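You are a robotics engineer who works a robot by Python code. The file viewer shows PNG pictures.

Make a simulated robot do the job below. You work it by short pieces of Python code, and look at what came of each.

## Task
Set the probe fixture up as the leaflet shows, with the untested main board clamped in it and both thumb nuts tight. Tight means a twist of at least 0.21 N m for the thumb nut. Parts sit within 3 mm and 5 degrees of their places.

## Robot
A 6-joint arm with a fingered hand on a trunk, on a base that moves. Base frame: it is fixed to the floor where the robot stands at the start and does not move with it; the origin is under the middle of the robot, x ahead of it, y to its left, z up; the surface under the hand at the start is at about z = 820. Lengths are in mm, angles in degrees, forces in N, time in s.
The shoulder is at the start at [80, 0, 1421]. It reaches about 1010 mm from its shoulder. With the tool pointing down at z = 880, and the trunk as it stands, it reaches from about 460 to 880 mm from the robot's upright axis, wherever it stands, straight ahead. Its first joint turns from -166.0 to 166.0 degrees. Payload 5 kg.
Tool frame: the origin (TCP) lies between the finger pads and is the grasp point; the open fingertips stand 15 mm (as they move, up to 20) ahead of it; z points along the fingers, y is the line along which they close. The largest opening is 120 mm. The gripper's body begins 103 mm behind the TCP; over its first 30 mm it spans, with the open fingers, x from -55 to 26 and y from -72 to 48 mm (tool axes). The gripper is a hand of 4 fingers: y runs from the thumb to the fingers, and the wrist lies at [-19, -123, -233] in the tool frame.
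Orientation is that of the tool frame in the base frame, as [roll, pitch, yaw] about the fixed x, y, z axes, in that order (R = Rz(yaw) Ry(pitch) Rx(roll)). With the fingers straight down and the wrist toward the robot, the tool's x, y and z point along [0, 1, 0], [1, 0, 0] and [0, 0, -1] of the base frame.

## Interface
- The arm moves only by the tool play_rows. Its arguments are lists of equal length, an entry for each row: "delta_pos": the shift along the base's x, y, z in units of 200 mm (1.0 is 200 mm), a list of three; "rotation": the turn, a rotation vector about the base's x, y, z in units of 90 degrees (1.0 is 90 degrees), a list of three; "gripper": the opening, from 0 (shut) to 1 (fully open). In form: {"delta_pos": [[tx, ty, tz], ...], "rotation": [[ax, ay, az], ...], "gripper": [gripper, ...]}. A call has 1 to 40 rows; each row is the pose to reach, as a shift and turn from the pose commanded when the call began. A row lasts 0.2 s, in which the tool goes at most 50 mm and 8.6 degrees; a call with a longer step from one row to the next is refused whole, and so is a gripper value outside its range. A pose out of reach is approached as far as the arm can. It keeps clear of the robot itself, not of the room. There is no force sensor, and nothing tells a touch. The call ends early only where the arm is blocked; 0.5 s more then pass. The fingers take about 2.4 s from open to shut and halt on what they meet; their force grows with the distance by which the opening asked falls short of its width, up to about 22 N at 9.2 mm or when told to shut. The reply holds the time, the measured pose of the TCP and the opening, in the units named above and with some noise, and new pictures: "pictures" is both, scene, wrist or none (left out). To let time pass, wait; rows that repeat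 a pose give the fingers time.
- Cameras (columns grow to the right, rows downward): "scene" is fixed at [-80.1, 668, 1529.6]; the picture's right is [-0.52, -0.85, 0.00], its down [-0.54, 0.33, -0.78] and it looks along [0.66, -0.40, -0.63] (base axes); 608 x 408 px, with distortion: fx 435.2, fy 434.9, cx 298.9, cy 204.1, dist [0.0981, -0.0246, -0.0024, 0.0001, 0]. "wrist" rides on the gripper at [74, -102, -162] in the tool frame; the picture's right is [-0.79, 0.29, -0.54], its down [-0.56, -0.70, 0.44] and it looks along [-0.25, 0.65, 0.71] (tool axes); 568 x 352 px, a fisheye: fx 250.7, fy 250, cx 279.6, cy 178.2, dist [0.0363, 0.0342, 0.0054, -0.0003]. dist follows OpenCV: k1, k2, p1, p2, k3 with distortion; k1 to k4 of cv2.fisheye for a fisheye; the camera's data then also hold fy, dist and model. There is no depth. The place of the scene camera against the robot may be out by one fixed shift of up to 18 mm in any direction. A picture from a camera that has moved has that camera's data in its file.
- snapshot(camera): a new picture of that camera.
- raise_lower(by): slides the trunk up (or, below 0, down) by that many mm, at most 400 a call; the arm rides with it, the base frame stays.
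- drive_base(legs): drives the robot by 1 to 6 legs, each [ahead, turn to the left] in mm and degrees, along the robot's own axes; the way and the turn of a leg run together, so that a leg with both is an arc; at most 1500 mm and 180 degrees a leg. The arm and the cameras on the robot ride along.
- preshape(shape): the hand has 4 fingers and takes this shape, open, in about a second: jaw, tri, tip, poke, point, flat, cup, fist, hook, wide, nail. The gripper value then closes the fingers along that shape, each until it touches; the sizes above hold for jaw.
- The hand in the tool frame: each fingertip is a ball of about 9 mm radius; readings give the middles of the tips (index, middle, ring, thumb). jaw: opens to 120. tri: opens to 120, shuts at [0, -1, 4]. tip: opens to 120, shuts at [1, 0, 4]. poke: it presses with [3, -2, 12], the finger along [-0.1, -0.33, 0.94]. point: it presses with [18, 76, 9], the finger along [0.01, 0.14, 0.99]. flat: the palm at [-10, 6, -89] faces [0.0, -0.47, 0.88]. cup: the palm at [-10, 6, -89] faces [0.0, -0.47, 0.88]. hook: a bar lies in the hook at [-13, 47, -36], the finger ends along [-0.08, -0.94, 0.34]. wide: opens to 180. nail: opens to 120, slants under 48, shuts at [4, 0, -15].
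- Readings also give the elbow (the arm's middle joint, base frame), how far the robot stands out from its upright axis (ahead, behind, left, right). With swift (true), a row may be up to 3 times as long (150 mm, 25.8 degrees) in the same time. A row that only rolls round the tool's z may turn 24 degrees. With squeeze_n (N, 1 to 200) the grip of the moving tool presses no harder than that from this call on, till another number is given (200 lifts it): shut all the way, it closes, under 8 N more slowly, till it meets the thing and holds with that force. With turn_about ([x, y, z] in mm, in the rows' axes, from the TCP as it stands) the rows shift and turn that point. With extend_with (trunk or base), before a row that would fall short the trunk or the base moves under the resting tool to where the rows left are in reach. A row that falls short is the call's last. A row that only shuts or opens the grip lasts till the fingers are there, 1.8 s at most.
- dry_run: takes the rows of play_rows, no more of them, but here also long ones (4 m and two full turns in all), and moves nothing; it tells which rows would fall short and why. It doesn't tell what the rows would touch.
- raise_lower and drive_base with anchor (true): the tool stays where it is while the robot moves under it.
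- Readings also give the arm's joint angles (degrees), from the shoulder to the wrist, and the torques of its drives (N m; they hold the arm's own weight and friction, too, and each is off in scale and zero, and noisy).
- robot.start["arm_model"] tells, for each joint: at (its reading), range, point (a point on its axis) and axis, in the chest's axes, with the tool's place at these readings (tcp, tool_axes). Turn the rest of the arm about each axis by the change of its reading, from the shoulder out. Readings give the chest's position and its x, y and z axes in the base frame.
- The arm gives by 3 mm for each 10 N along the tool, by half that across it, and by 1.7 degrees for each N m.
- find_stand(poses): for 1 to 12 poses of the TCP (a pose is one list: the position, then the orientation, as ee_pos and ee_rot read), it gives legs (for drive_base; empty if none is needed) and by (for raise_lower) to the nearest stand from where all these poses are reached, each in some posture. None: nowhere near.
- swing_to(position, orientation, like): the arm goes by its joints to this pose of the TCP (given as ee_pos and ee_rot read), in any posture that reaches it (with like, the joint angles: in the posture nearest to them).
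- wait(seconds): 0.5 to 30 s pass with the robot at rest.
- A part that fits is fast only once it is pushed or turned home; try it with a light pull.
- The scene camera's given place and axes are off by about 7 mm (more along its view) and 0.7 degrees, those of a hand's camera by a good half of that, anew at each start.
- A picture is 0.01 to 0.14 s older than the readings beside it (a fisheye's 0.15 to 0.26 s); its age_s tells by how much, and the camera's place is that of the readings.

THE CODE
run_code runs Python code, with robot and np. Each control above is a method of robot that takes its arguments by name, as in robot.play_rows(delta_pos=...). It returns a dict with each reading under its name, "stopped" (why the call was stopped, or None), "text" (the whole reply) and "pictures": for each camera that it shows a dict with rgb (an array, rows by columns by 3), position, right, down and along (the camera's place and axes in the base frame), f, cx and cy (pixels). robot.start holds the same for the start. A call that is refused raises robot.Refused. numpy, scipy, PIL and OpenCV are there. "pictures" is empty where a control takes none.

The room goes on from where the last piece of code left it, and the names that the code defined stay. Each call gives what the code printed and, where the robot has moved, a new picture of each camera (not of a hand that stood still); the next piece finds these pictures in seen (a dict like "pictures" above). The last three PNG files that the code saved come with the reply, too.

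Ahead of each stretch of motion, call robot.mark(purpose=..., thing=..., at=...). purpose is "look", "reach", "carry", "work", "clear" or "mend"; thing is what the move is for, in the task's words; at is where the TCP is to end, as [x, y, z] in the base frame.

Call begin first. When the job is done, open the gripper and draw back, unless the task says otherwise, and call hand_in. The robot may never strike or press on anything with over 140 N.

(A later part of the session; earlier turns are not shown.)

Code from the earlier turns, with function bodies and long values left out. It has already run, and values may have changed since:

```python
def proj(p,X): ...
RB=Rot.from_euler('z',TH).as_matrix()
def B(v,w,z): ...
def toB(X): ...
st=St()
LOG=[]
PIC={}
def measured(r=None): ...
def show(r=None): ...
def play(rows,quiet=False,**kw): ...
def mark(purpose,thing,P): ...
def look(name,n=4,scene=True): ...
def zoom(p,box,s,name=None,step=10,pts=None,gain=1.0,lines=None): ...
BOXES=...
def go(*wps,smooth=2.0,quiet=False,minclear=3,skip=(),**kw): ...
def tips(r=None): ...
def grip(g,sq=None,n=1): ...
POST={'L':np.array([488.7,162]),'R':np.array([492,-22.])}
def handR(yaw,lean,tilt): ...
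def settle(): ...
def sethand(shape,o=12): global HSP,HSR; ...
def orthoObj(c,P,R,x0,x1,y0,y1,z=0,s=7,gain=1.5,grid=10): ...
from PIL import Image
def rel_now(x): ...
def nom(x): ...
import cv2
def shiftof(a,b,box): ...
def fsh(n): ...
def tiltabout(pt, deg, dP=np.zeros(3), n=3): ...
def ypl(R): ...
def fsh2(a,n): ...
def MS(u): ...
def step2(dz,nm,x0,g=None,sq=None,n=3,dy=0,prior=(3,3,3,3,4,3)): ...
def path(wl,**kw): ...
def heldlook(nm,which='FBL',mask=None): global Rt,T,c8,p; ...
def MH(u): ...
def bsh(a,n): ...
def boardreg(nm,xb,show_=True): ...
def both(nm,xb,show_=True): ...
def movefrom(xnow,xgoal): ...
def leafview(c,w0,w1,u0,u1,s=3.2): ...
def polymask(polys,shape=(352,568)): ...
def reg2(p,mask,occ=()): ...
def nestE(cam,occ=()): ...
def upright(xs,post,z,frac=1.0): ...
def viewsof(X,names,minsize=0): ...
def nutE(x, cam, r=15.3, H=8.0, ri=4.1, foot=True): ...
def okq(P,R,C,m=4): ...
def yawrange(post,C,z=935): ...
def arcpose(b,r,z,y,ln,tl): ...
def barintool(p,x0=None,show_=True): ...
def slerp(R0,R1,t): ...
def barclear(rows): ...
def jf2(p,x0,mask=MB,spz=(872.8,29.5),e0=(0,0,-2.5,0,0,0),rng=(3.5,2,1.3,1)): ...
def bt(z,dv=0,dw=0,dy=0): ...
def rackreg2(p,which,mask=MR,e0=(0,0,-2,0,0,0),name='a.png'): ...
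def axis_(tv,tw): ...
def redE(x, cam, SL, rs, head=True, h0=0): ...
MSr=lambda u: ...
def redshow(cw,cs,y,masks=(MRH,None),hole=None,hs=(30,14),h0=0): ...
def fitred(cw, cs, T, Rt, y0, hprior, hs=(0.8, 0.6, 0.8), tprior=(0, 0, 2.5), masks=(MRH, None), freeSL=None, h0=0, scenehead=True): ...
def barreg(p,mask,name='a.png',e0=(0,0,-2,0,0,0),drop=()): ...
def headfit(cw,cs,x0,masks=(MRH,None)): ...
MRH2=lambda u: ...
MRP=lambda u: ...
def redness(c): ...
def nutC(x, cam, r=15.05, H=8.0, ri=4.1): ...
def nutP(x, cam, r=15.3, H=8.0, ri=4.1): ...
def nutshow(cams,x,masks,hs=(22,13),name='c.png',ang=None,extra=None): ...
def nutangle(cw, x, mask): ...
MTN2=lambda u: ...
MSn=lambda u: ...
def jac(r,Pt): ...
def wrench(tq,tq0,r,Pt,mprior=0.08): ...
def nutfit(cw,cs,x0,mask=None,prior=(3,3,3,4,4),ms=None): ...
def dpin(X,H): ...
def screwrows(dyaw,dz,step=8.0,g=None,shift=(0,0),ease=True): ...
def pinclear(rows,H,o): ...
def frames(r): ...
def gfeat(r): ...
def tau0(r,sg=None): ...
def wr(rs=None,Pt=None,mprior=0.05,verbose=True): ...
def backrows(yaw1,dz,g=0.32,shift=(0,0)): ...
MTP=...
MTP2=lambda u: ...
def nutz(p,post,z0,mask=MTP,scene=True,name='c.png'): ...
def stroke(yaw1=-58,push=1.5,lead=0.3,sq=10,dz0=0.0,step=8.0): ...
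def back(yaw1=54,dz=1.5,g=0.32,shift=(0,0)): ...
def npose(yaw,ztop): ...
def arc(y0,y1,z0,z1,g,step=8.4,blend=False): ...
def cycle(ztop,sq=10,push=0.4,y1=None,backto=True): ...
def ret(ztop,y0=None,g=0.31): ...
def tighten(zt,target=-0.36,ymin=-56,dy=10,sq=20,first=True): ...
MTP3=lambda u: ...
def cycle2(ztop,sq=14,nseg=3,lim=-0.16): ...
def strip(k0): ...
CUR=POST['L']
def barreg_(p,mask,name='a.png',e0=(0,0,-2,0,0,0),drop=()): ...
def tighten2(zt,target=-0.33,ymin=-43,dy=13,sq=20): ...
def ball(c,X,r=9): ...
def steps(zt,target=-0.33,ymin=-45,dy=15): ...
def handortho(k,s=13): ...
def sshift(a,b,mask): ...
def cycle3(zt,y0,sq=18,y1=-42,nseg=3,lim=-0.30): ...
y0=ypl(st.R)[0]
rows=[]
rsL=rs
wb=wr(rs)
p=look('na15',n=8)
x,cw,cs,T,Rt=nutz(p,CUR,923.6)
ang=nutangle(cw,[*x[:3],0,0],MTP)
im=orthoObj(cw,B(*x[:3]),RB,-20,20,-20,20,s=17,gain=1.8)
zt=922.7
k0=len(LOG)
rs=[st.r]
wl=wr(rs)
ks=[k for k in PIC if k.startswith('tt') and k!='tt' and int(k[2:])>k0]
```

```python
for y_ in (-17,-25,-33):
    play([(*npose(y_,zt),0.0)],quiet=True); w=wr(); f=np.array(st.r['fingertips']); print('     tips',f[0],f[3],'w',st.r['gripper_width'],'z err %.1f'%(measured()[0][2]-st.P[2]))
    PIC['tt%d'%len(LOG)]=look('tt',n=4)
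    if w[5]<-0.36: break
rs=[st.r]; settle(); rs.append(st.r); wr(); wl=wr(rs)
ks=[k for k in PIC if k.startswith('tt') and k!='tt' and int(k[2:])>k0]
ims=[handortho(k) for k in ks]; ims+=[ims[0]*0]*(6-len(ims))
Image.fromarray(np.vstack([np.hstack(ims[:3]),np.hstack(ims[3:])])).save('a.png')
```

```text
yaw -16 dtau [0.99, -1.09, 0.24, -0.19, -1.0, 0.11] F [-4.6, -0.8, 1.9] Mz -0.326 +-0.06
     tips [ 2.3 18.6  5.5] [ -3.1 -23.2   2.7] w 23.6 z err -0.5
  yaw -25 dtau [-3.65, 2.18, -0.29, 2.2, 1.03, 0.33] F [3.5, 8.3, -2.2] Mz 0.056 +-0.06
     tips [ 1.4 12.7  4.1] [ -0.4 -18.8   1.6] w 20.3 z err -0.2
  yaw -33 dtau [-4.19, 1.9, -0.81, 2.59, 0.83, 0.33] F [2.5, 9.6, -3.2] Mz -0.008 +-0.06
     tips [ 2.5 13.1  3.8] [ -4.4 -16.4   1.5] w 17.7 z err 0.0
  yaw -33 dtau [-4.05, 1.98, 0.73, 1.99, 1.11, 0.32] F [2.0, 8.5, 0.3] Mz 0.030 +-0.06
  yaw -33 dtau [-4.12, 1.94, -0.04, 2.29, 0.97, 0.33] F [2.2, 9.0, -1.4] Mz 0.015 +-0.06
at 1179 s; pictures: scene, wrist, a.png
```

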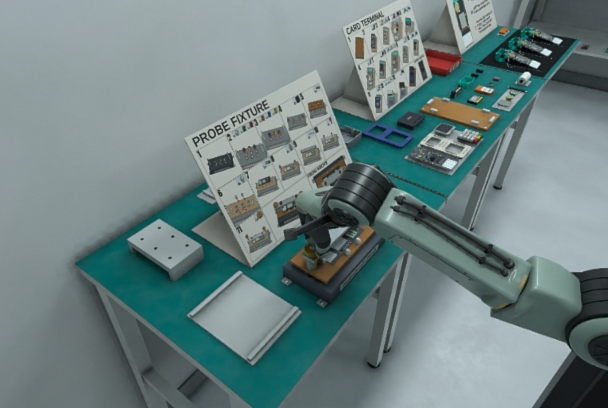

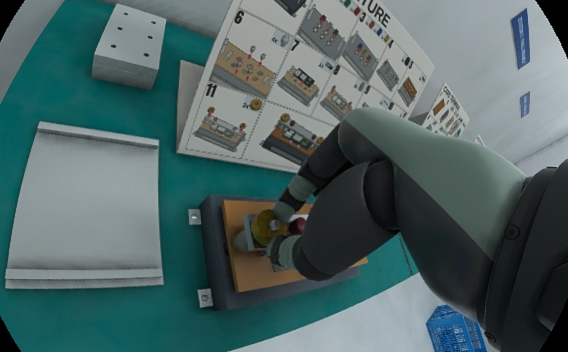

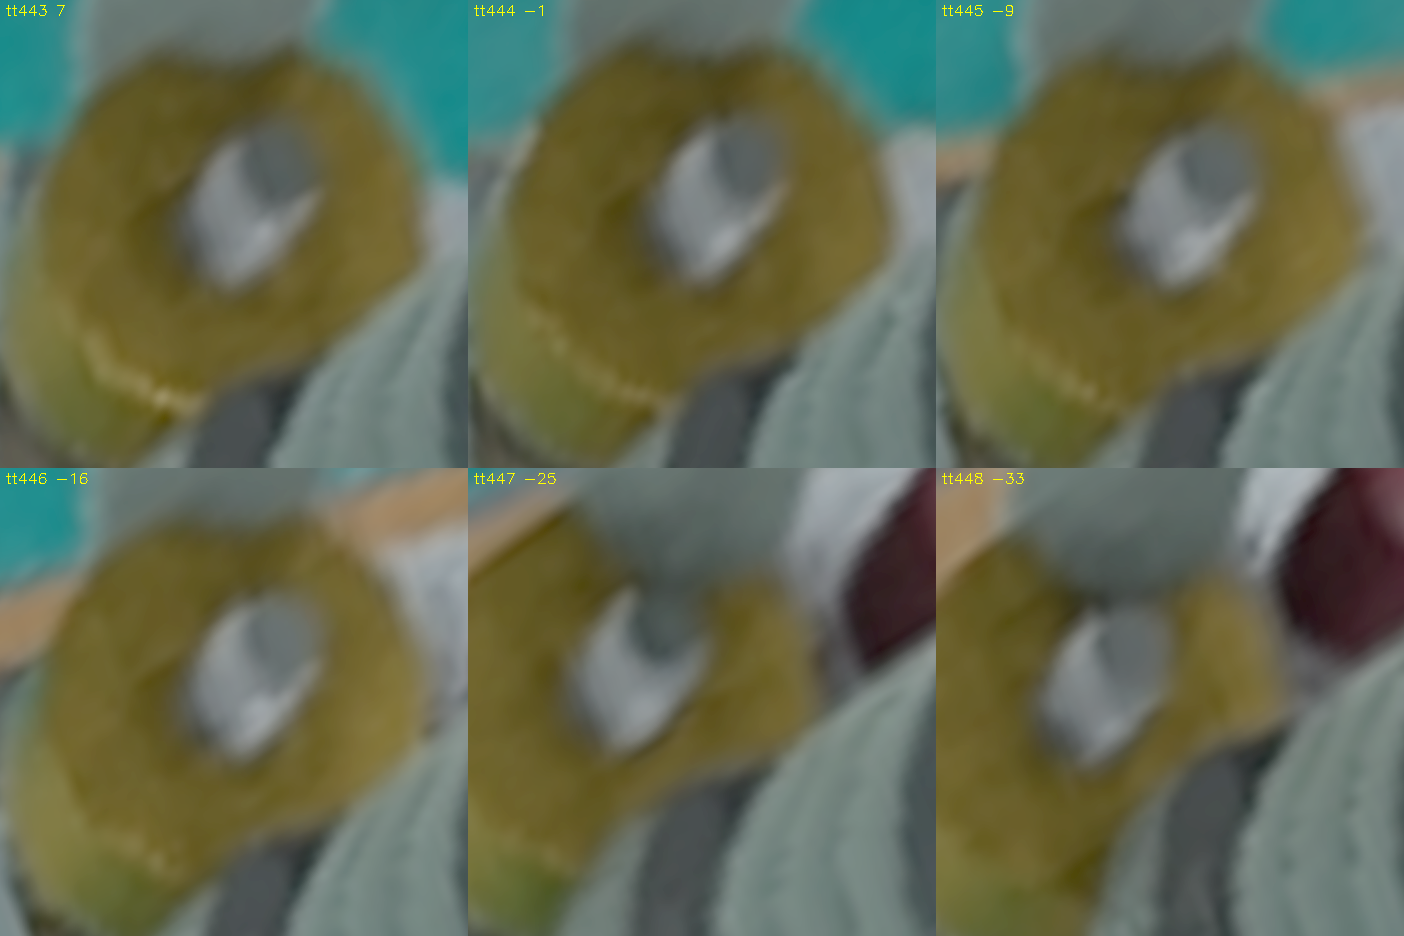

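```python
Pe=B(455,120,1020)
mark('clear','thumb nut',Pe)
grip(0.33); wr()
BOXES['nutL']=([473,147,911],[504,178,925])
Re=handR(-5,0,0); sethand('tip',60)
wps=[dict(P=st.P+B(0,0,28),v=14),dict(P=Pe,R=Re,g=0.8,v=36)]
go(*wps,skip=('nutL','postL','barF','spL'))
settle()
p=look('fin1',n=8)
Image.fromarray(zoom(p,(120,150,420,352),4.5,gain=1.3)).save('a.png')
Image.fromarray(zoom(p['scene'],(275,180,395,310),8,gain=1.3)).save('b.png')
```

```text
t 1180.4 bench [490.3 159.7 927.1] err [ 0.9 -0.8  1.3] [-0.1 -0.2  0. ] w 43.3 q [38.1, -1.9, 0.0, 114.0, -30.5, -85.3, 43.0] stopped None
  yaw -33 dtau [-0.11, -0.36, 0.11, -0.07, -0.01, 0.03] F [-0.2, -0.0, 0.3] Mz -0.043 +-0.06
rows 8 ik err 0 joint margin 13.6 max dq 10.1 q end [ 57.2  -2.7   0.  133.4  -1.1 -93.7   1.4] 
  near: {}
t 1182.5 bench [ 454.6  119.2 1019.2] err [-0.4 -0.8 -0.8] [0.1 0.1 0.2] w 80.8 q [57.5, -2.7, 0.0, 133.4, -0.8, -93.8, 1.1] stopped None
at 1183 s; pictures: scene, wrist, a.png, b.png
```

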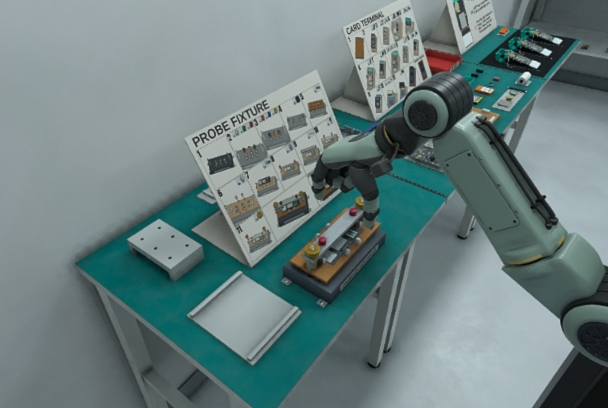

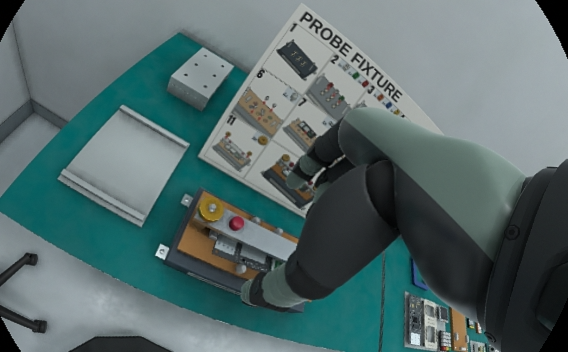

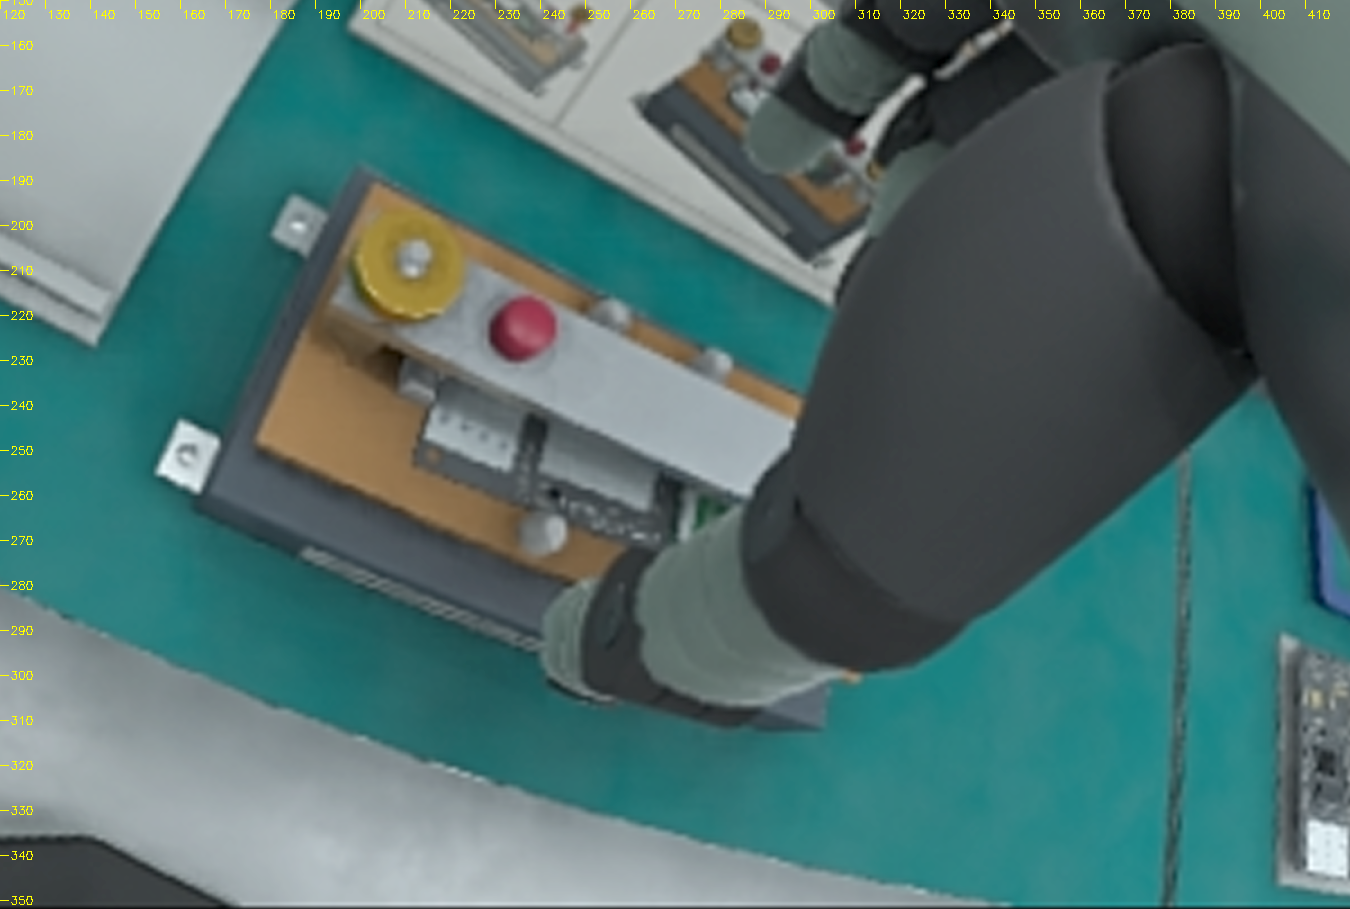

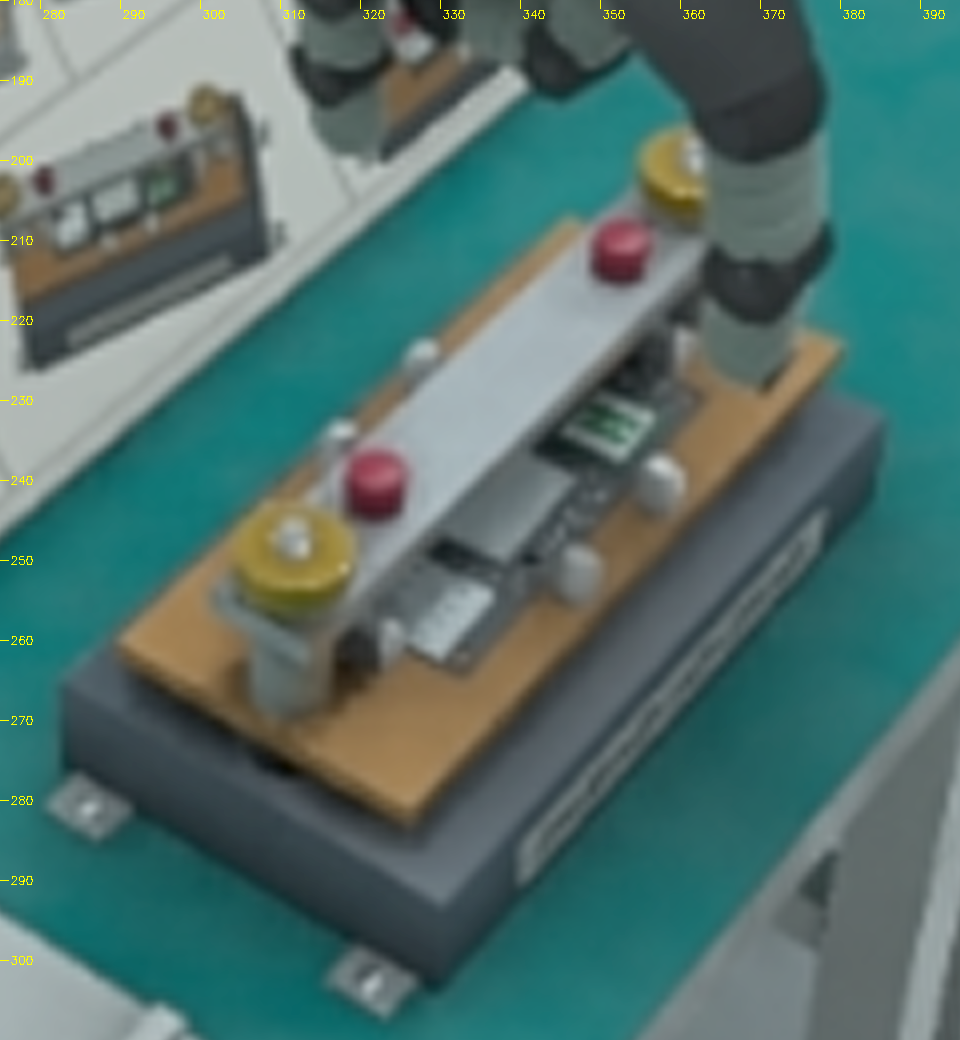

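```python
CUR=POST['R']; AXc=np.array([491.3,-21.7]); NT=np.array([0.9,-2.5,1.2]); zt=922.9
Pq,Rq=npose(16,zt); sethand('tip',42)
mark('reach','thumb nut',Pq)
go(dict(P=Pq+B(-4,15,45),R=Rq,g=0.35),dict(P=Pq+B(0,0,22),v=20),dict(P=Pq+B(0,0,1),g=0.33,v=10),skip=('nutR','postR','barF','spR'))
rs=[st.r]; settle(); rs.append(st.r); wb=wr(rs)
p=look('nr1',n=8); x,cw,cs,T,Rt=nutz(p,CUR,923.7)
ang=nutangle(cw,[*x[:3],0,0],MTP)
im=orthoObj(cw,B(*x[:3]),RB,-20,20,-20,20,s=17,gain=1.8)
for k in range(12):
    a=np.radians(ang+30*k); cv2.circle(im,(int((15.6*np.cos(a)+20)*17),int((20-15.6*np.sin(a))*17)),4,(255,0,255),-1)
Image.fromarray(np.hstack([im,zoom(p['scene'],(342,183,382,223),17,gain=1.5)])).save('b.png')
```

```text
rows 9 ik err 0 joint margin 14.5 max dq 12.3 q end [ 84.1   3.1   0.  108.5  26.5 -81.1 -44. ] 
  near: {'stopR': (33.0, 20, 8)}
t 1185.4 bench [493.4 -21.5 925.9] err [-0.5  0.3 -1.1] [-0.  0.  0.] w 38.6 q [84.3, 3.1, 0.0, 108.5, 26.5, -81.3, -44.2] stopped None
  yaw 16 dtau [-0.18, -0.02, 0.29, -0.02, 0.08, 0.01] F [0.2, -0.0, 0.2] Mz -0.015 +-0.06
ew [-0.8  0.3 -0.9 -0.1  0.1 -0. ] es [ 0.1  0.1 -0.2] tool-cmd [ 0.1 -1.2 -2.4]
fit [492.78, -22.53, 923.58, 930.29] n [66, 38] mad px 0.16
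nut top 923.58, post top 930.29, stands out 6.71 in tool [ 0.9 -1.1  0.9]
corner at 9.4 amp 0.17 r 15.54 n 85
at 1186 s; pictures: scene, wrist, c.png, b.png
```

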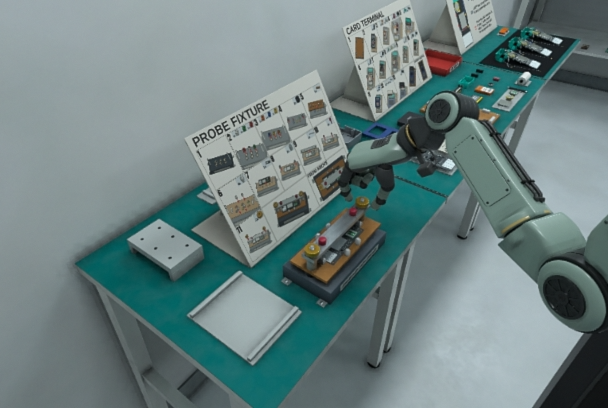

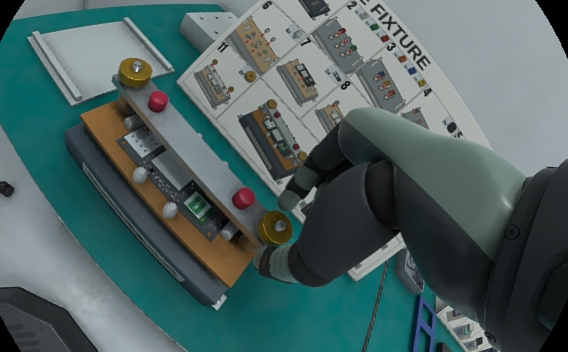

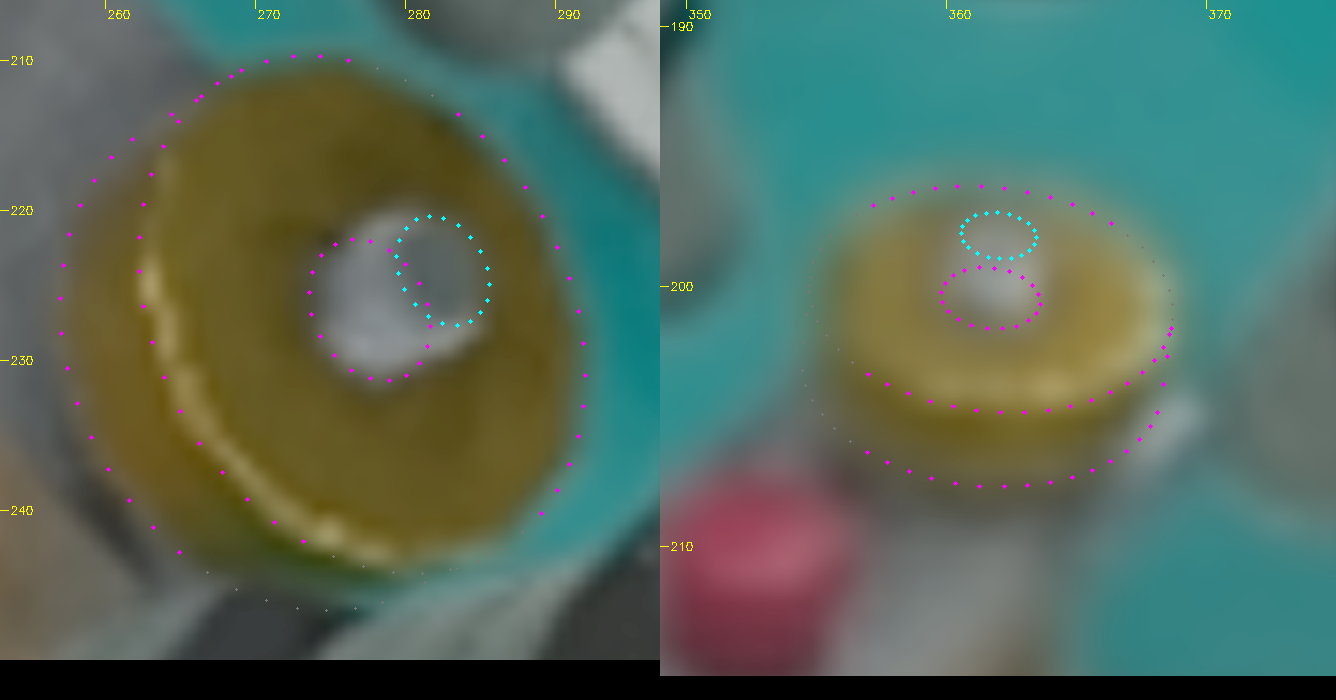

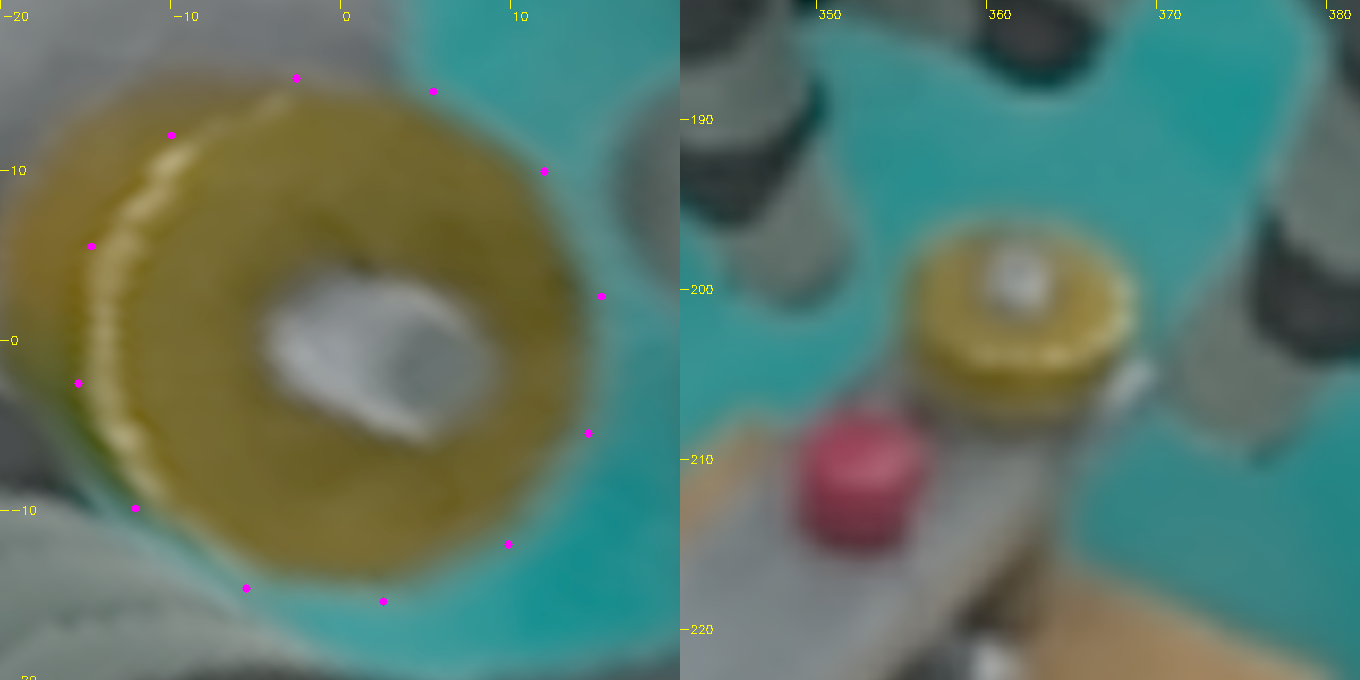

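```python
y0=18
mark('work','thumb nut',npose(-14,922.9)[0])
play([(*npose(y0,922.9),0.29),(*npose(y0,922.9),0.0)],squeeze_n=17)
settle(); w=wr()
res=[]
for y in (10,2,-6,-14,-21):
    play([(*npose(y,922.9),0.0)],quiet=True); 
    w=wr(); res.append((y,w[5],st.r['opening'] if 'opening' in st.r else None))
    if w[5]<-0.30: break
print(res)
print(st.r['text'][:600])
```

```text
t 1187.8 bench [494.  -21.9 924.2] err [ 0.1 -0.1 -1.8] [-0.1  0.1 -0.2] w 22.9 q [84.6, 3.5, 0.0, 107.8, 27.4, -81.8, -46.0] stopped None
  yaw 18 dtau [0.2, -0.52, -0.12, -0.04, -0.42, -0.01] F [-1.9, 0.2, 0.6] Mz 0.036 +-0.06
  yaw 10 dtau [0.74, 1.12, 1.25, -0.38, 0.41, -0.07] F [-0.3, -2.0, 2.1] Mz -0.018 +-0.06
  yaw 2 dtau [2.07, 1.68, 1.28, -0.75, 0.62, -0.12] F [-0.6, -3.7, 2.6] Mz -0.045 +-0.06
  yaw -6 dtau [-3.1, -0.77, 0.86, 1.5, -0.36, 0.38] F [-0.3, 6.3, 2.3] Mz -0.119 +-0.06
  yaw -14 dtau [-4.02, -0.57, 1.22, 2.23, -0.26, 0.49] F [0.1, 8.8, 3.4] Mz -0.121 +-0.06
  yaw -21 dtau [-3.91, 0.66, 1.19, 2.67, 0.1, 0.6] F [1.8, 9.7, 3.1] Mz -0.178 +-0.06
[(10, np.float64(-0.018380268130080233), None), (2, np.float64(-0.04512292246798469), None), (-6, np.float64(-0.1189705670122457), None), (-14, np.float64(-0.12059678848246506), None), (-21, np.float64(-0.17753348199341074), None)]
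time_s: 1191.8
ee_pos: [472.2, 143.7, 924.8]
ee_rot: [176.7, 2.8, 89.0]
gripper_width: 22.6
shape: tip
fingertips: [[2.5, 15.9, 3.7], [-10.9, -2.2, -69.9], [-33.1, -4.6, -78.5], [-2.9, -21.3, 3.0]]
joint angles: [73.0, -2.3, 0.0, 114.3, -3.5, -71.8, 0.8]
joint torques: [-2.74, 12.25, 0.6, 10.71, 2.46, 1.61, 0.52]
elbow: [5.2, 132.6, 1061.7]
joints allow a turn about the tool's z of: [90.0, -100.0]
trunk travel left (down, up): [-749.0, 91.0]
robot x, y, heading: [-35.3, 52.9, 74.0]
stands out: [296.0, 296.0, 338.0, 516.0]
chest position: [-37.8, 52.7, 1468.5]
chest axes: [[0.2764, 0.961, 0.001
at 1192 s; pictures: scene, wrist
```

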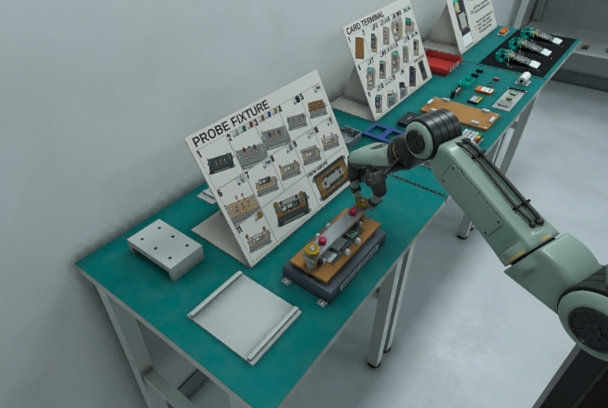

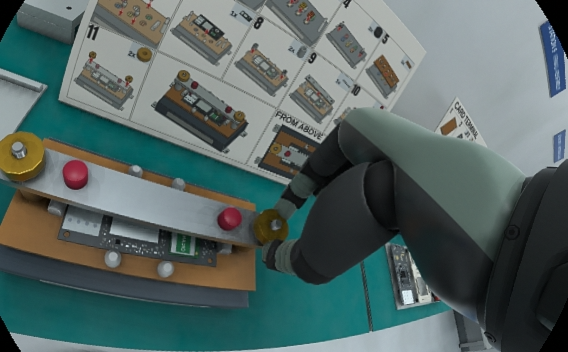

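```python
p=look('nr2')
```

```text
at 1192 s; pictures: none, as the robot has not moved
```

```python
p=PIC['nr2']
x,cw,cs,T,Rt=nutz(p,POST['R'],923.5)
try:
    nutangle(cw,[*x[:3],0,0],MTP)
except Exception as e: print(e)
tips(); tips(PIC['nr1']['r'])
u=proj(cw,B(*x[:3]))[0]; print(u)
a=zoom(p,(u[0]-50,u[1]-50,u[0]+50,u[1]+55),6,gain=1.3)
p1=PIC['nr1']; u1=proj(p1,B(*x[:3]))[0]
b=zoom(p1,(u1[0]-50,u1[1]-50,u1[0]+50,u1[1]+55),6,gain=1.3)
h=min(a.shape[0],b.shape[0]); Image.fromarray(np.hstack([b[:h],a[:h]])).save('a.png')
w=wr([st.r])
```

```text
ew [ 0.7  0.9 -1.4 -0.2  0.2  0.3] es [ 0.1  0.1 -0.2] tool-cmd [ 0.  -5.3 -2.4]
fit [492.32, -22.89, 923.4, 930.0] n [64, 28] mad px 0.16
nut top 923.40, post top 930.00, stands out 6.60 in tool [ 5.  -3.  -0.3]
corner at 14.9 amp 0.13 r 15.55 n 90
tips [ 2.5 15.9  3.7] [ -2.9 -21.3   3. ] mid [-0.2 -2.7  3.4] gap 19.6 width 22.6
tips [ 0.7 29.   5.1] [  0.6 -29.2   3.2] mid [ 0.6 -0.1  4.2] gap 40.2 width 38.5
[273.7 225.5]
  yaw -21 dtau [-3.91, 0.66, 1.19, 2.67, 0.1, 0.6] F [1.8, 9.7, 3.1] Mz -0.178 +-0.06
at 1192 s; pictures: c.png, a.png
```

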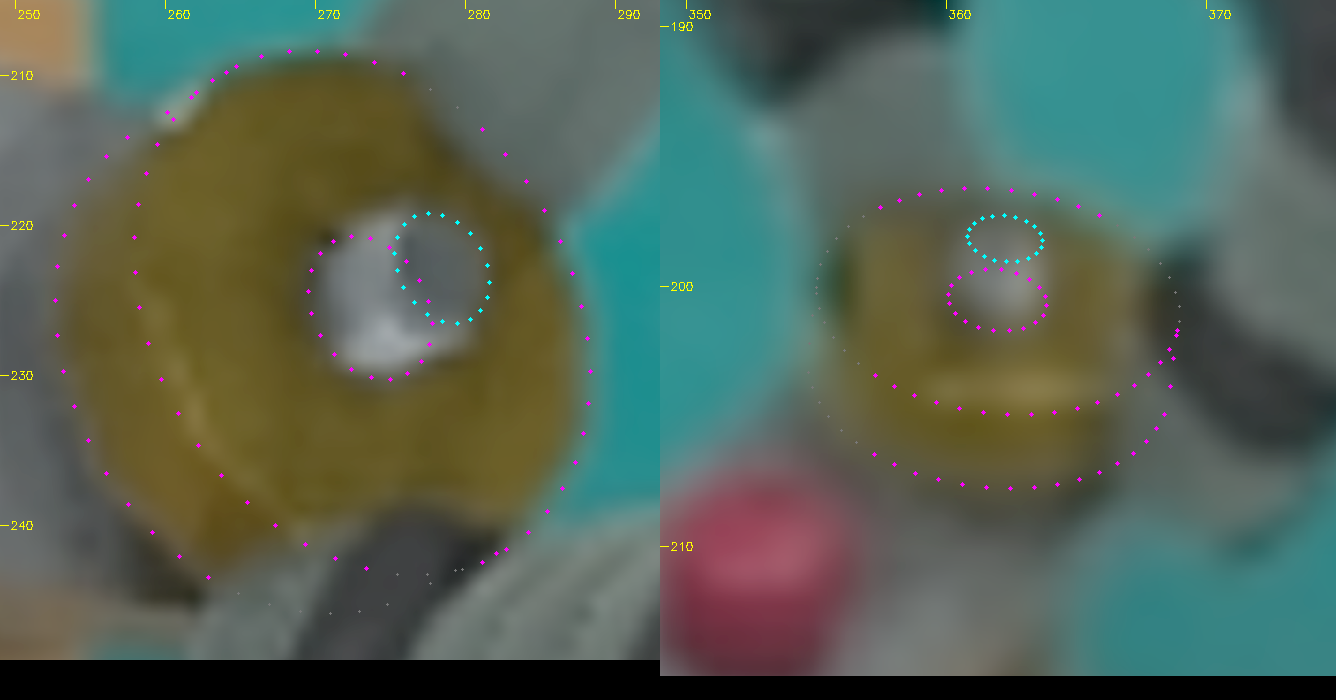

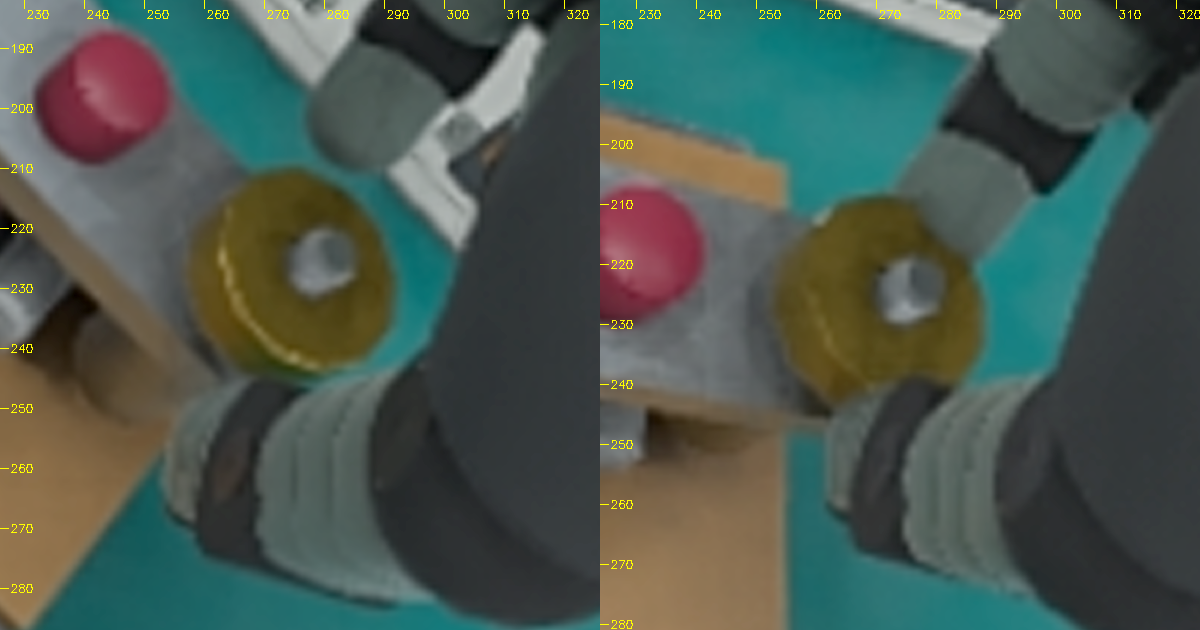

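```python
print(len(LOG))
for i,r in list(enumerate(LOG))[-150:]:
    try:
        P,R=measured(r); f=np.array(r['fingertips'])
        pb=toB(P); post=POST['R'] if pb[1]<70 else POST['L']
        w=wr([r],Pt=B(*post,923),verbose=False)
        print(i,'t %.1f'%r['time_s'],pb.round(1).tolist(),'yaw %.0f'%ypl(R)[0],'w',r['gripper_width'],f[0].tolist(),f[3].tolist(),'F',toB(w[:3]).round(0).tolist(),'Mz %.2f'%w[5])
    except Exception as e: print(i,e)
```

```text
.9, 28.0, 5.8] [0.0, -28.6, 3.0] F [0.0, 1.0, -0.0] Mz 0.04
387 t 1029.6 [489.2, 160.2, 931.7] yaw -53 w 21.9 [1.6, 17.1, 5.1] [-0.1, -24.3, 1.9] F [2.0, -2.0, -2.0] Mz -0.02
388 t 1034.1 [490.4, 162.8, 930.7] yaw 50 w 36.6 [-0.2, 28.3, 5.3] [-0.2, -28.2, 4.3] F [-0.0, 0.0, 0.0] Mz -0.03
389 t 1038.1 [489.0, 160.8, 930.7] yaw -53 w 22.9 [2.4, 18.2, 4.6] [-0.1, -23.8, 3.3] F [2.0, -2.0, -0.0] Mz -0.06
390 t 1042.6 [491.1, 163.6, 930.5] yaw 50 w 36.6 [0.5, 28.0, 4.8] [-0.4, -29.8, 4.4] F [-1.0, -0.0, 1.0] Mz -0.01
391 t 1046.8 [487.8, 161.3, 930.9] yaw -53 w 24.4 [1.2, 18.0, 3.6] [0.3, -24.0, 2.3] F [4.0, -1.0, 1.0] Mz -0.08
392 t 1051.0 [490.4, 164.4, 930.2] yaw 50 w 38.4 [-0.2, 27.6, 5.1] [0.1, -28.5, 4.4] F [-0.0, -0.0, 0.0] Mz -0.10
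393 t 1055.0 [488.1, 158.9, 930.8] yaw -53 w 26.5 [2.3, 17.6, 4.1] [-1.3, -23.2, 3.0] F [3.0, -2.0, 1.0] Mz -0.05
394 t 1059.3 [490.5, 164.4, 930.9] yaw 50 w 40.5 [0.0, 27.9, 4.0] [0.7, -28.6, 4.1] F [0.0, 0.0, -0.0] Mz 0.04
395 t 1064.3 [487.6, 160.6, 930.4] yaw -51 w 24.2 [1.0, 18.4, 3.6] [0.9, -24.9, 3.1] F [1.0, 0.0, 0.0] Mz 0.06
396 t 1068.5 [491.0, 164.1, 929.9] yaw 49 w 37.2 [0.8, 28.1, 4.5] [-0.5, -28.4, 4.0] F [-0.0, 0.0, 1.0] Mz -0.04
397 t 1072.5 [488.3, 161.0, 928.7] yaw -51 w 22.3 [1.0, 18.5, 5.0] [-0.8, -23.7, 3.9] F [1.0, -3.0, 1.0] Mz -0.07
398 t 1076.7 [489.5, 163.9, 929.6] yaw 49 w 36.7 [1.0, 28.4, 5.0] [0.0, -29.1, 4.3] F [-0.0, -0.0, 0.0] Mz 0.00
399 t 1080.6 [488.5, 160.5, 929.1] yaw -51 w 22.8 [2.1, 17.3, 3.9] [-0.3, -21.7, 3.8] F [0.0, -4.0, 2.0] Mz -0.07
400 t 1084.8 [490.4, 164.5, 929.5] yaw 49 w 39.8 [0.9, 27.9, 4.2] [0.3, -29.2, 3.3] F [-0.0, 1.0, -0.0] Mz -0.07
401 t 1089.1 [489.9, 159.3, 927.8] yaw -51 w 25.8 [1.6, 17.9, 4.3] [0.5, -24.7, 3.0] F [1.0, -3.0, 0.0] Mz 0.03
402 t 1093.1 [490.0, 163.7, 928.9] yaw 49 w 39.3 [-0.3, 26.8, 5.2] [-0.2, -28.8, 3.0] F [-0.0, 0.0, 0.0] Mz -0.04
403 t 1096.8 [489.8, 161.9, 926.8] yaw -51 w 25.2 [1.6, 18.3, 4.1] [-0.1, -22.7, 3.0] F [2.0, -3.0, 1.0] Mz 0.06
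404 t 1100.8 [490.1, 164.6, 928.4] yaw 49 w 39.7 [-0.1, 28.5, 4.1] [0.2, -29.2, 2.3] F [0.0, 0.0, -1.0] Mz 0.03
405 t 1104.8 [488.6, 161.7, 926.8] yaw -51 w 22.3 [1.4, 17.6, 4.7] [0.1, -22.9, 3.7] F [2.0, -3.0, -1.0] Mz -0.14
406 t 1109.6 [490.1, 164.7, 926.4] yaw 49 w 37.1 [0.1, 27.1, 3.7] [1.5, -30.3, 4.2] F [2.0, 0.0, -1.0] Mz 0.01
407 t 1114.1 [490.2, 161.2, 926.3] yaw -51 w 20.6 [1.7, 14.0, 3.7] [0.3, -22.4, 2.9] F [-3.0, -2.0, 1.0] Mz 0.01
408 t 1118.2 [488.6, 164.0, 927.4] yaw 49 w 35.2 [0.1, 28.5, 4.7] [0.8, -28.6, 4.0] F [1.0, -0.0, 1.0] Mz -0.03
409 t 1122.7 [490.2, 159.4, 926.9] yaw -51 w 21.0 [2.6, 12.3, 3.7] [0.9, -22.1, 3.0] F [-3.0, 0.0, -0.0] Mz -0.05
410 t 1127.0 [489.9, 162.9, 927.2] yaw 49 w 39.0 [-0.4, 28.1, 4.0] [1.3, -29.3, 4.0] F [1.0, -0.0, 0.0] Mz 0.09
411 t 1129.5 [490.0, 166.5, 927.0] yaw 49 w 22.2 [3.2, 16.7, 4.7] [2.9, -25.1, 3.1] F [3.0, -5.0, 0.0] Mz 0.21
412 t 1130.2 [490.2, 166.5, 926.9] yaw 36 w 21.5 [3.2, 16.7, 4.7] [0.9, -24.1, 2.6] F [2.0, -8.0, 2.0] Mz -0.09
413 t 1131.0 [490.0, 166.7, 925.5] yaw 23 w 21.5 [3.2, 16.7, 4.7] [0.9, -24.1, 2.6] F [1.0, -8.0, 1.0] Mz -0.02
414 t 1131.7 [491.4, 165.4, 925.8] yaw 10 w 21.5 [2.0, 16.6, 5.3] [0.9, -24.1, 2.6] F [-0.0, -7.0, 1.0] Mz -0.06
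415 t 1132.5 [490.8, 164.4, 925.7] yaw -3 w 21.4 [1.5, 17.4, 4.2] [1.1, -23.9, 4.1] F [-2.0, -7.0, 3.0] Mz -0.02
416 t 1133.2 [491.3, 164.3, 926.5] yaw -16 w 21.4 [1.5, 17.4, 4.2] [1.1, -23.9, 4.1] F [-4.0, -6.0, 2.0] Mz -0.10
417 t 1133.9 [491.6, 162.7, 925.8] yaw -29 w 20.9 [1.2, 13.6, 4.0] [0.4, -22.0, 3.7] F [-5.0, -4.0, 2.0] Mz -0.03
418 t 1137.5 [490.4, 163.0, 926.1] yaw 42 w 36.1 [0.8, 28.5, 5.0] [-0.5, -28.9, 4.1] F [-0.0, 0.0, -0.0] Mz -0.04
419 t 1138.8 [490.4, 163.0, 926.0] yaw 31 w 33.8 [1.2, 26.3, 5.3] [0.3, -28.3, 3.7] F [0.0, 0.0, 0.0] Mz 0.04
420 t 1140.1 [491.2, 162.0, 926.7] yaw 31 w 19.7 [2.3, 15.4, 3.2] [-0.7, -19.1, 3.4] F [1.0, -1.0, -3.0] Mz 0.05
421 t 1141.1 [491.3, 161.8, 926.3] yaw 16 w 17.2 [2.0, 14.3, 3.3] [-2.9, -19.4, 2.3] F [-0.0, -1.0, -1.0] Mz 0.03
422 t 1141.9 [490.0, 161.6, 927.1] yaw 1 w 16.9 [2.0, 14.3, 3.3] [-2.5, -18.8, 2.7] F [-0.0, -1.0, 1.0] Mz -0.01
423 t 1142.7 [489.9, 161.7, 928.0] yaw -14 w 17.1 [2.7, 14.8, 4.3] [-2.5, -18.8, 2.7] F [-2.0, -2.0, -0.0] Mz -0.04
424 t 1143.4 [489.6, 161.5, 927.8] yaw -29 w 17.1 [2.3, 14.1, 4.3] [-2.5, -18.8, 2.7] F [-3.0, -2.0, -0.0] Mz -0.09
425 t 1144.1 [489.0, 161.3, 927.8] yaw -44 w 17.1 [2.3, 14.1, 4.3] [-2.5, -18.8, 2.7] F [-3.0, -2.0, 0.0] Mz -0.14
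426 t 1148.1 [491.0, 161.8, 928.0] yaw 43 w 39.1 [0.9, 27.2, 4.9] [-0.6, -28.8, 2.1] F [0.0, -0.0, 1.0] Mz 0.02
427 t 1149.2 [490.2, 163.6, 927.8] yaw 36 w 35.0 [1.0, 25.7, 3.9] [-0.8, -27.1, 3.3] F [-0.0, 0.0, 1.0] Mz -0.02
428 t 1150.5 [490.7, 163.3, 928.1] yaw 36 w 19.8 [1.5, 14.3, 3.5] [-0.4, -19.2, 3.6] F [1.0, 1.0, -2.0] Mz 0.00
429 t 1151.4 [490.6, 163.2, 927.8] yaw 22 w 16.7 [1.3, 14.3, 4.9] [-2.2, -18.9, 2.3] F [2.0, 0.0, -0.0] Mz -0.03
430 t 1152.3 [490.2, 163.2, 927.8] yaw 8 w 16.7 [2.2, 15.9, 4.9] [-2.2, -18.9, 2.3] F [1.0, -1.0, -0.0] Mz 0.01
431 t 1153.2 [491.0, 163.1, 926.8] yaw -6 w 16.4 [2.0, 15.5, 4.5] [-2.2, -18.9, 2.3] F [-1.0, -1.0, 0.0] Mz -0.08
432 t 1154.0 [489.9, 160.5, 927.6] yaw -20 w 15.6 [2.0, 15.5, 4.5] [-2.2, -18.9, 2.3] F [1.0, -2.0, -0.0] Mz -0.15
433 t 1154.8 [489.8, 160.4, 927.6] yaw -34 w 15.3 [2.5, 14.3, 4.9] [-3.4, -19.1, 3.6] F [-1.0, -3.0, 1.0] Mz -0.15
434 t 1155.7 [488.1, 160.4, 926.2] yaw -48 w 15.0 [6.9, 13.9, 4.6] [-1.7, -19.3, 3.2] F [3.0, -1.0, -1.0] Mz 0.03
435 t 1159.8 [490.6, 162.6, 927.1] yaw 43 w 34.5 [0.2, 26.9, 5.4] [-0.1, -29.3, 3.2] F [0.0, 0.0, -0.0] Mz -0.05
436 t 1163.0 [491.3, 165.4, 928.1] yaw 15 w 11.8 [2.2, 11.5, 4.4] [-6.7, -20.6, 2.0] F [-3.0, -7.0, -1.0] Mz -0.25
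437 t 1164.3 [492.6, 162.7, 928.2] yaw -13 w 11.8 [2.4, 12.7, 4.8] [-5.0, -21.1, 3.3] F [-6.0, -4.0, -1.0] Mz -0.36
438 t 1165.6 [492.6, 162.4, 928.2] yaw -23 w 11.4 [2.3, 11.1, 4.4] [-5.0, -21.1, 3.3] F [-3.0, -1.0, -1.0] Mz -0.43
439 t 1168.6 [492.1, 162.0, 926.8] yaw -23 w 37.7 [-0.4, 27.8, 5.2] [-0.8, -29.6, 3.8] F [0.0, 0.0, -0.0] Mz -0.03
440 t 1170.7 [491.4, 162.3, 927.5] yaw 16 w 37.3 [-0.4, 27.8, 5.2] [-0.8, -29.6, 3.8] F [-0.0, 0.0, 0.0] Mz -0.05
441 t 1173.3 [490.5, 160.7, 924.9] yaw 15 w 26.1 [2.4, 17.5, 4.2] [0.4, -23.9, 3.1] F [-2.0, 1.0, 1.0] Mz 0.10
442 t 1174.1 [490.6, 161.0, 925.3] yaw 7 w 24.2 [2.7, 17.5, 3.7] [-0.2, -24.5, 3.5] F [-0.0, -1.0, 2.0] Mz -0.00
443 t 1174.8 [490.9, 160.5, 925.4] yaw -1 w 24.9 [2.7, 17.5, 3.7] [-0.2, -24.5, 3.5] F [-0.0, -0.0, 1.0] Mz -0.07
444 t 1175.5 [490.5, 160.3, 925.2] yaw -9 w 23.6 [2.7, 17.2, 4.0] [-3.3, -23.2, 2.7] F [-3.0, -2.0, 0.0] Mz -0.10
445 t 1176.7 [490.3, 160.4, 925.3] yaw -16 w 23.6 [2.3, 18.6, 5.5] [-3.1, -23.2, 2.7] F [-5.0, -1.0, 2.0] Mz -0.33
446 t 1177.4 [487.2, 156.6, 925.6] yaw -25 w 20.3 [1.4, 12.7, 4.1] [-0.4, -18.8, 1.6] F [3.0, 8.0, -2.0] Mz 0.06
447 t 1178.2 [487.3, 156.8, 925.8] yaw -33 w 17.7 [2.5, 13.1, 3.8] [-4.4, -16.4, 1.5] F [2.0, 10.0, -3.0] Mz -0.01
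448 t 1180.4 [490.3, 159.7, 927.1] yaw -33 w 43.3 [0.4, 28.8, 4.5] [1.2, -30.5, 3.7] F [-0.0, -0.0, 0.0] Mz -0.04
449 t 1182.5 [454.6, 119.2, 1019.2] yaw -5 w 80.8 [-0.7, 50.9, 5.5] [-0.6, -52.5, 3.1] F [-0.0, 0.0, 0.0] Mz -0.06
450 t 1185.4 [493.4, -21.5, 925.9] yaw 16 w 38.6 [-0.2, 27.6, 4.4] [0.6, -29.2, 3.2] F [1.0, -0.0, -0.0] Mz -0.02
451 t 1187.8 [494.0, -21.9, 924.2] yaw 18 w 22.9 [2.4, 18.5, 5.0] [-0.2, -22.9, 2.3] F [-1.0, 0.0, 1.0] Mz 0.10
452 t 1189.1 [494.4, -21.5, 924.5] yaw 10 w 21.3 [2.2, 17.2, 5.1] [-1.6, -22.9, 3.3] F [-0.0, -2.0, 2.0] Mz -0.02
453 t 1189.8 [494.7, -21.1, 925.6] yaw 2 w 21.1 [2.2, 17.2, 5.1] [-4.3, -22.2, 3.2] F [-1.0, -4.0, 3.0] Mz -0.05
454 t 1190.5 [493.1, -26.7, 925.2] yaw -6 w 21.7 [2.2, 17.2, 5.1] [-1.3, -22.7, 2.6] F [-0.0, 6.0, 2.0] Mz -0.12
455 t 1191.1 [493.5, -26.2, 924.9] yaw -14 w 22.7 [2.5, 15.9, 3.7] [-2.9, -21.8, 3.1] F [0.0, 9.0, 3.0] Mz -0.12
456 t 1191.8 [492.9, -26.5, 924.8] yaw -21 w 22.6 [2.5, 15.9, 3.7] [-2.9, -21.3, 3.0] F [2.0, 10.0, 3.0] Mz -0.18
at 1192 s; pictures: none, as the robot has not moved
```

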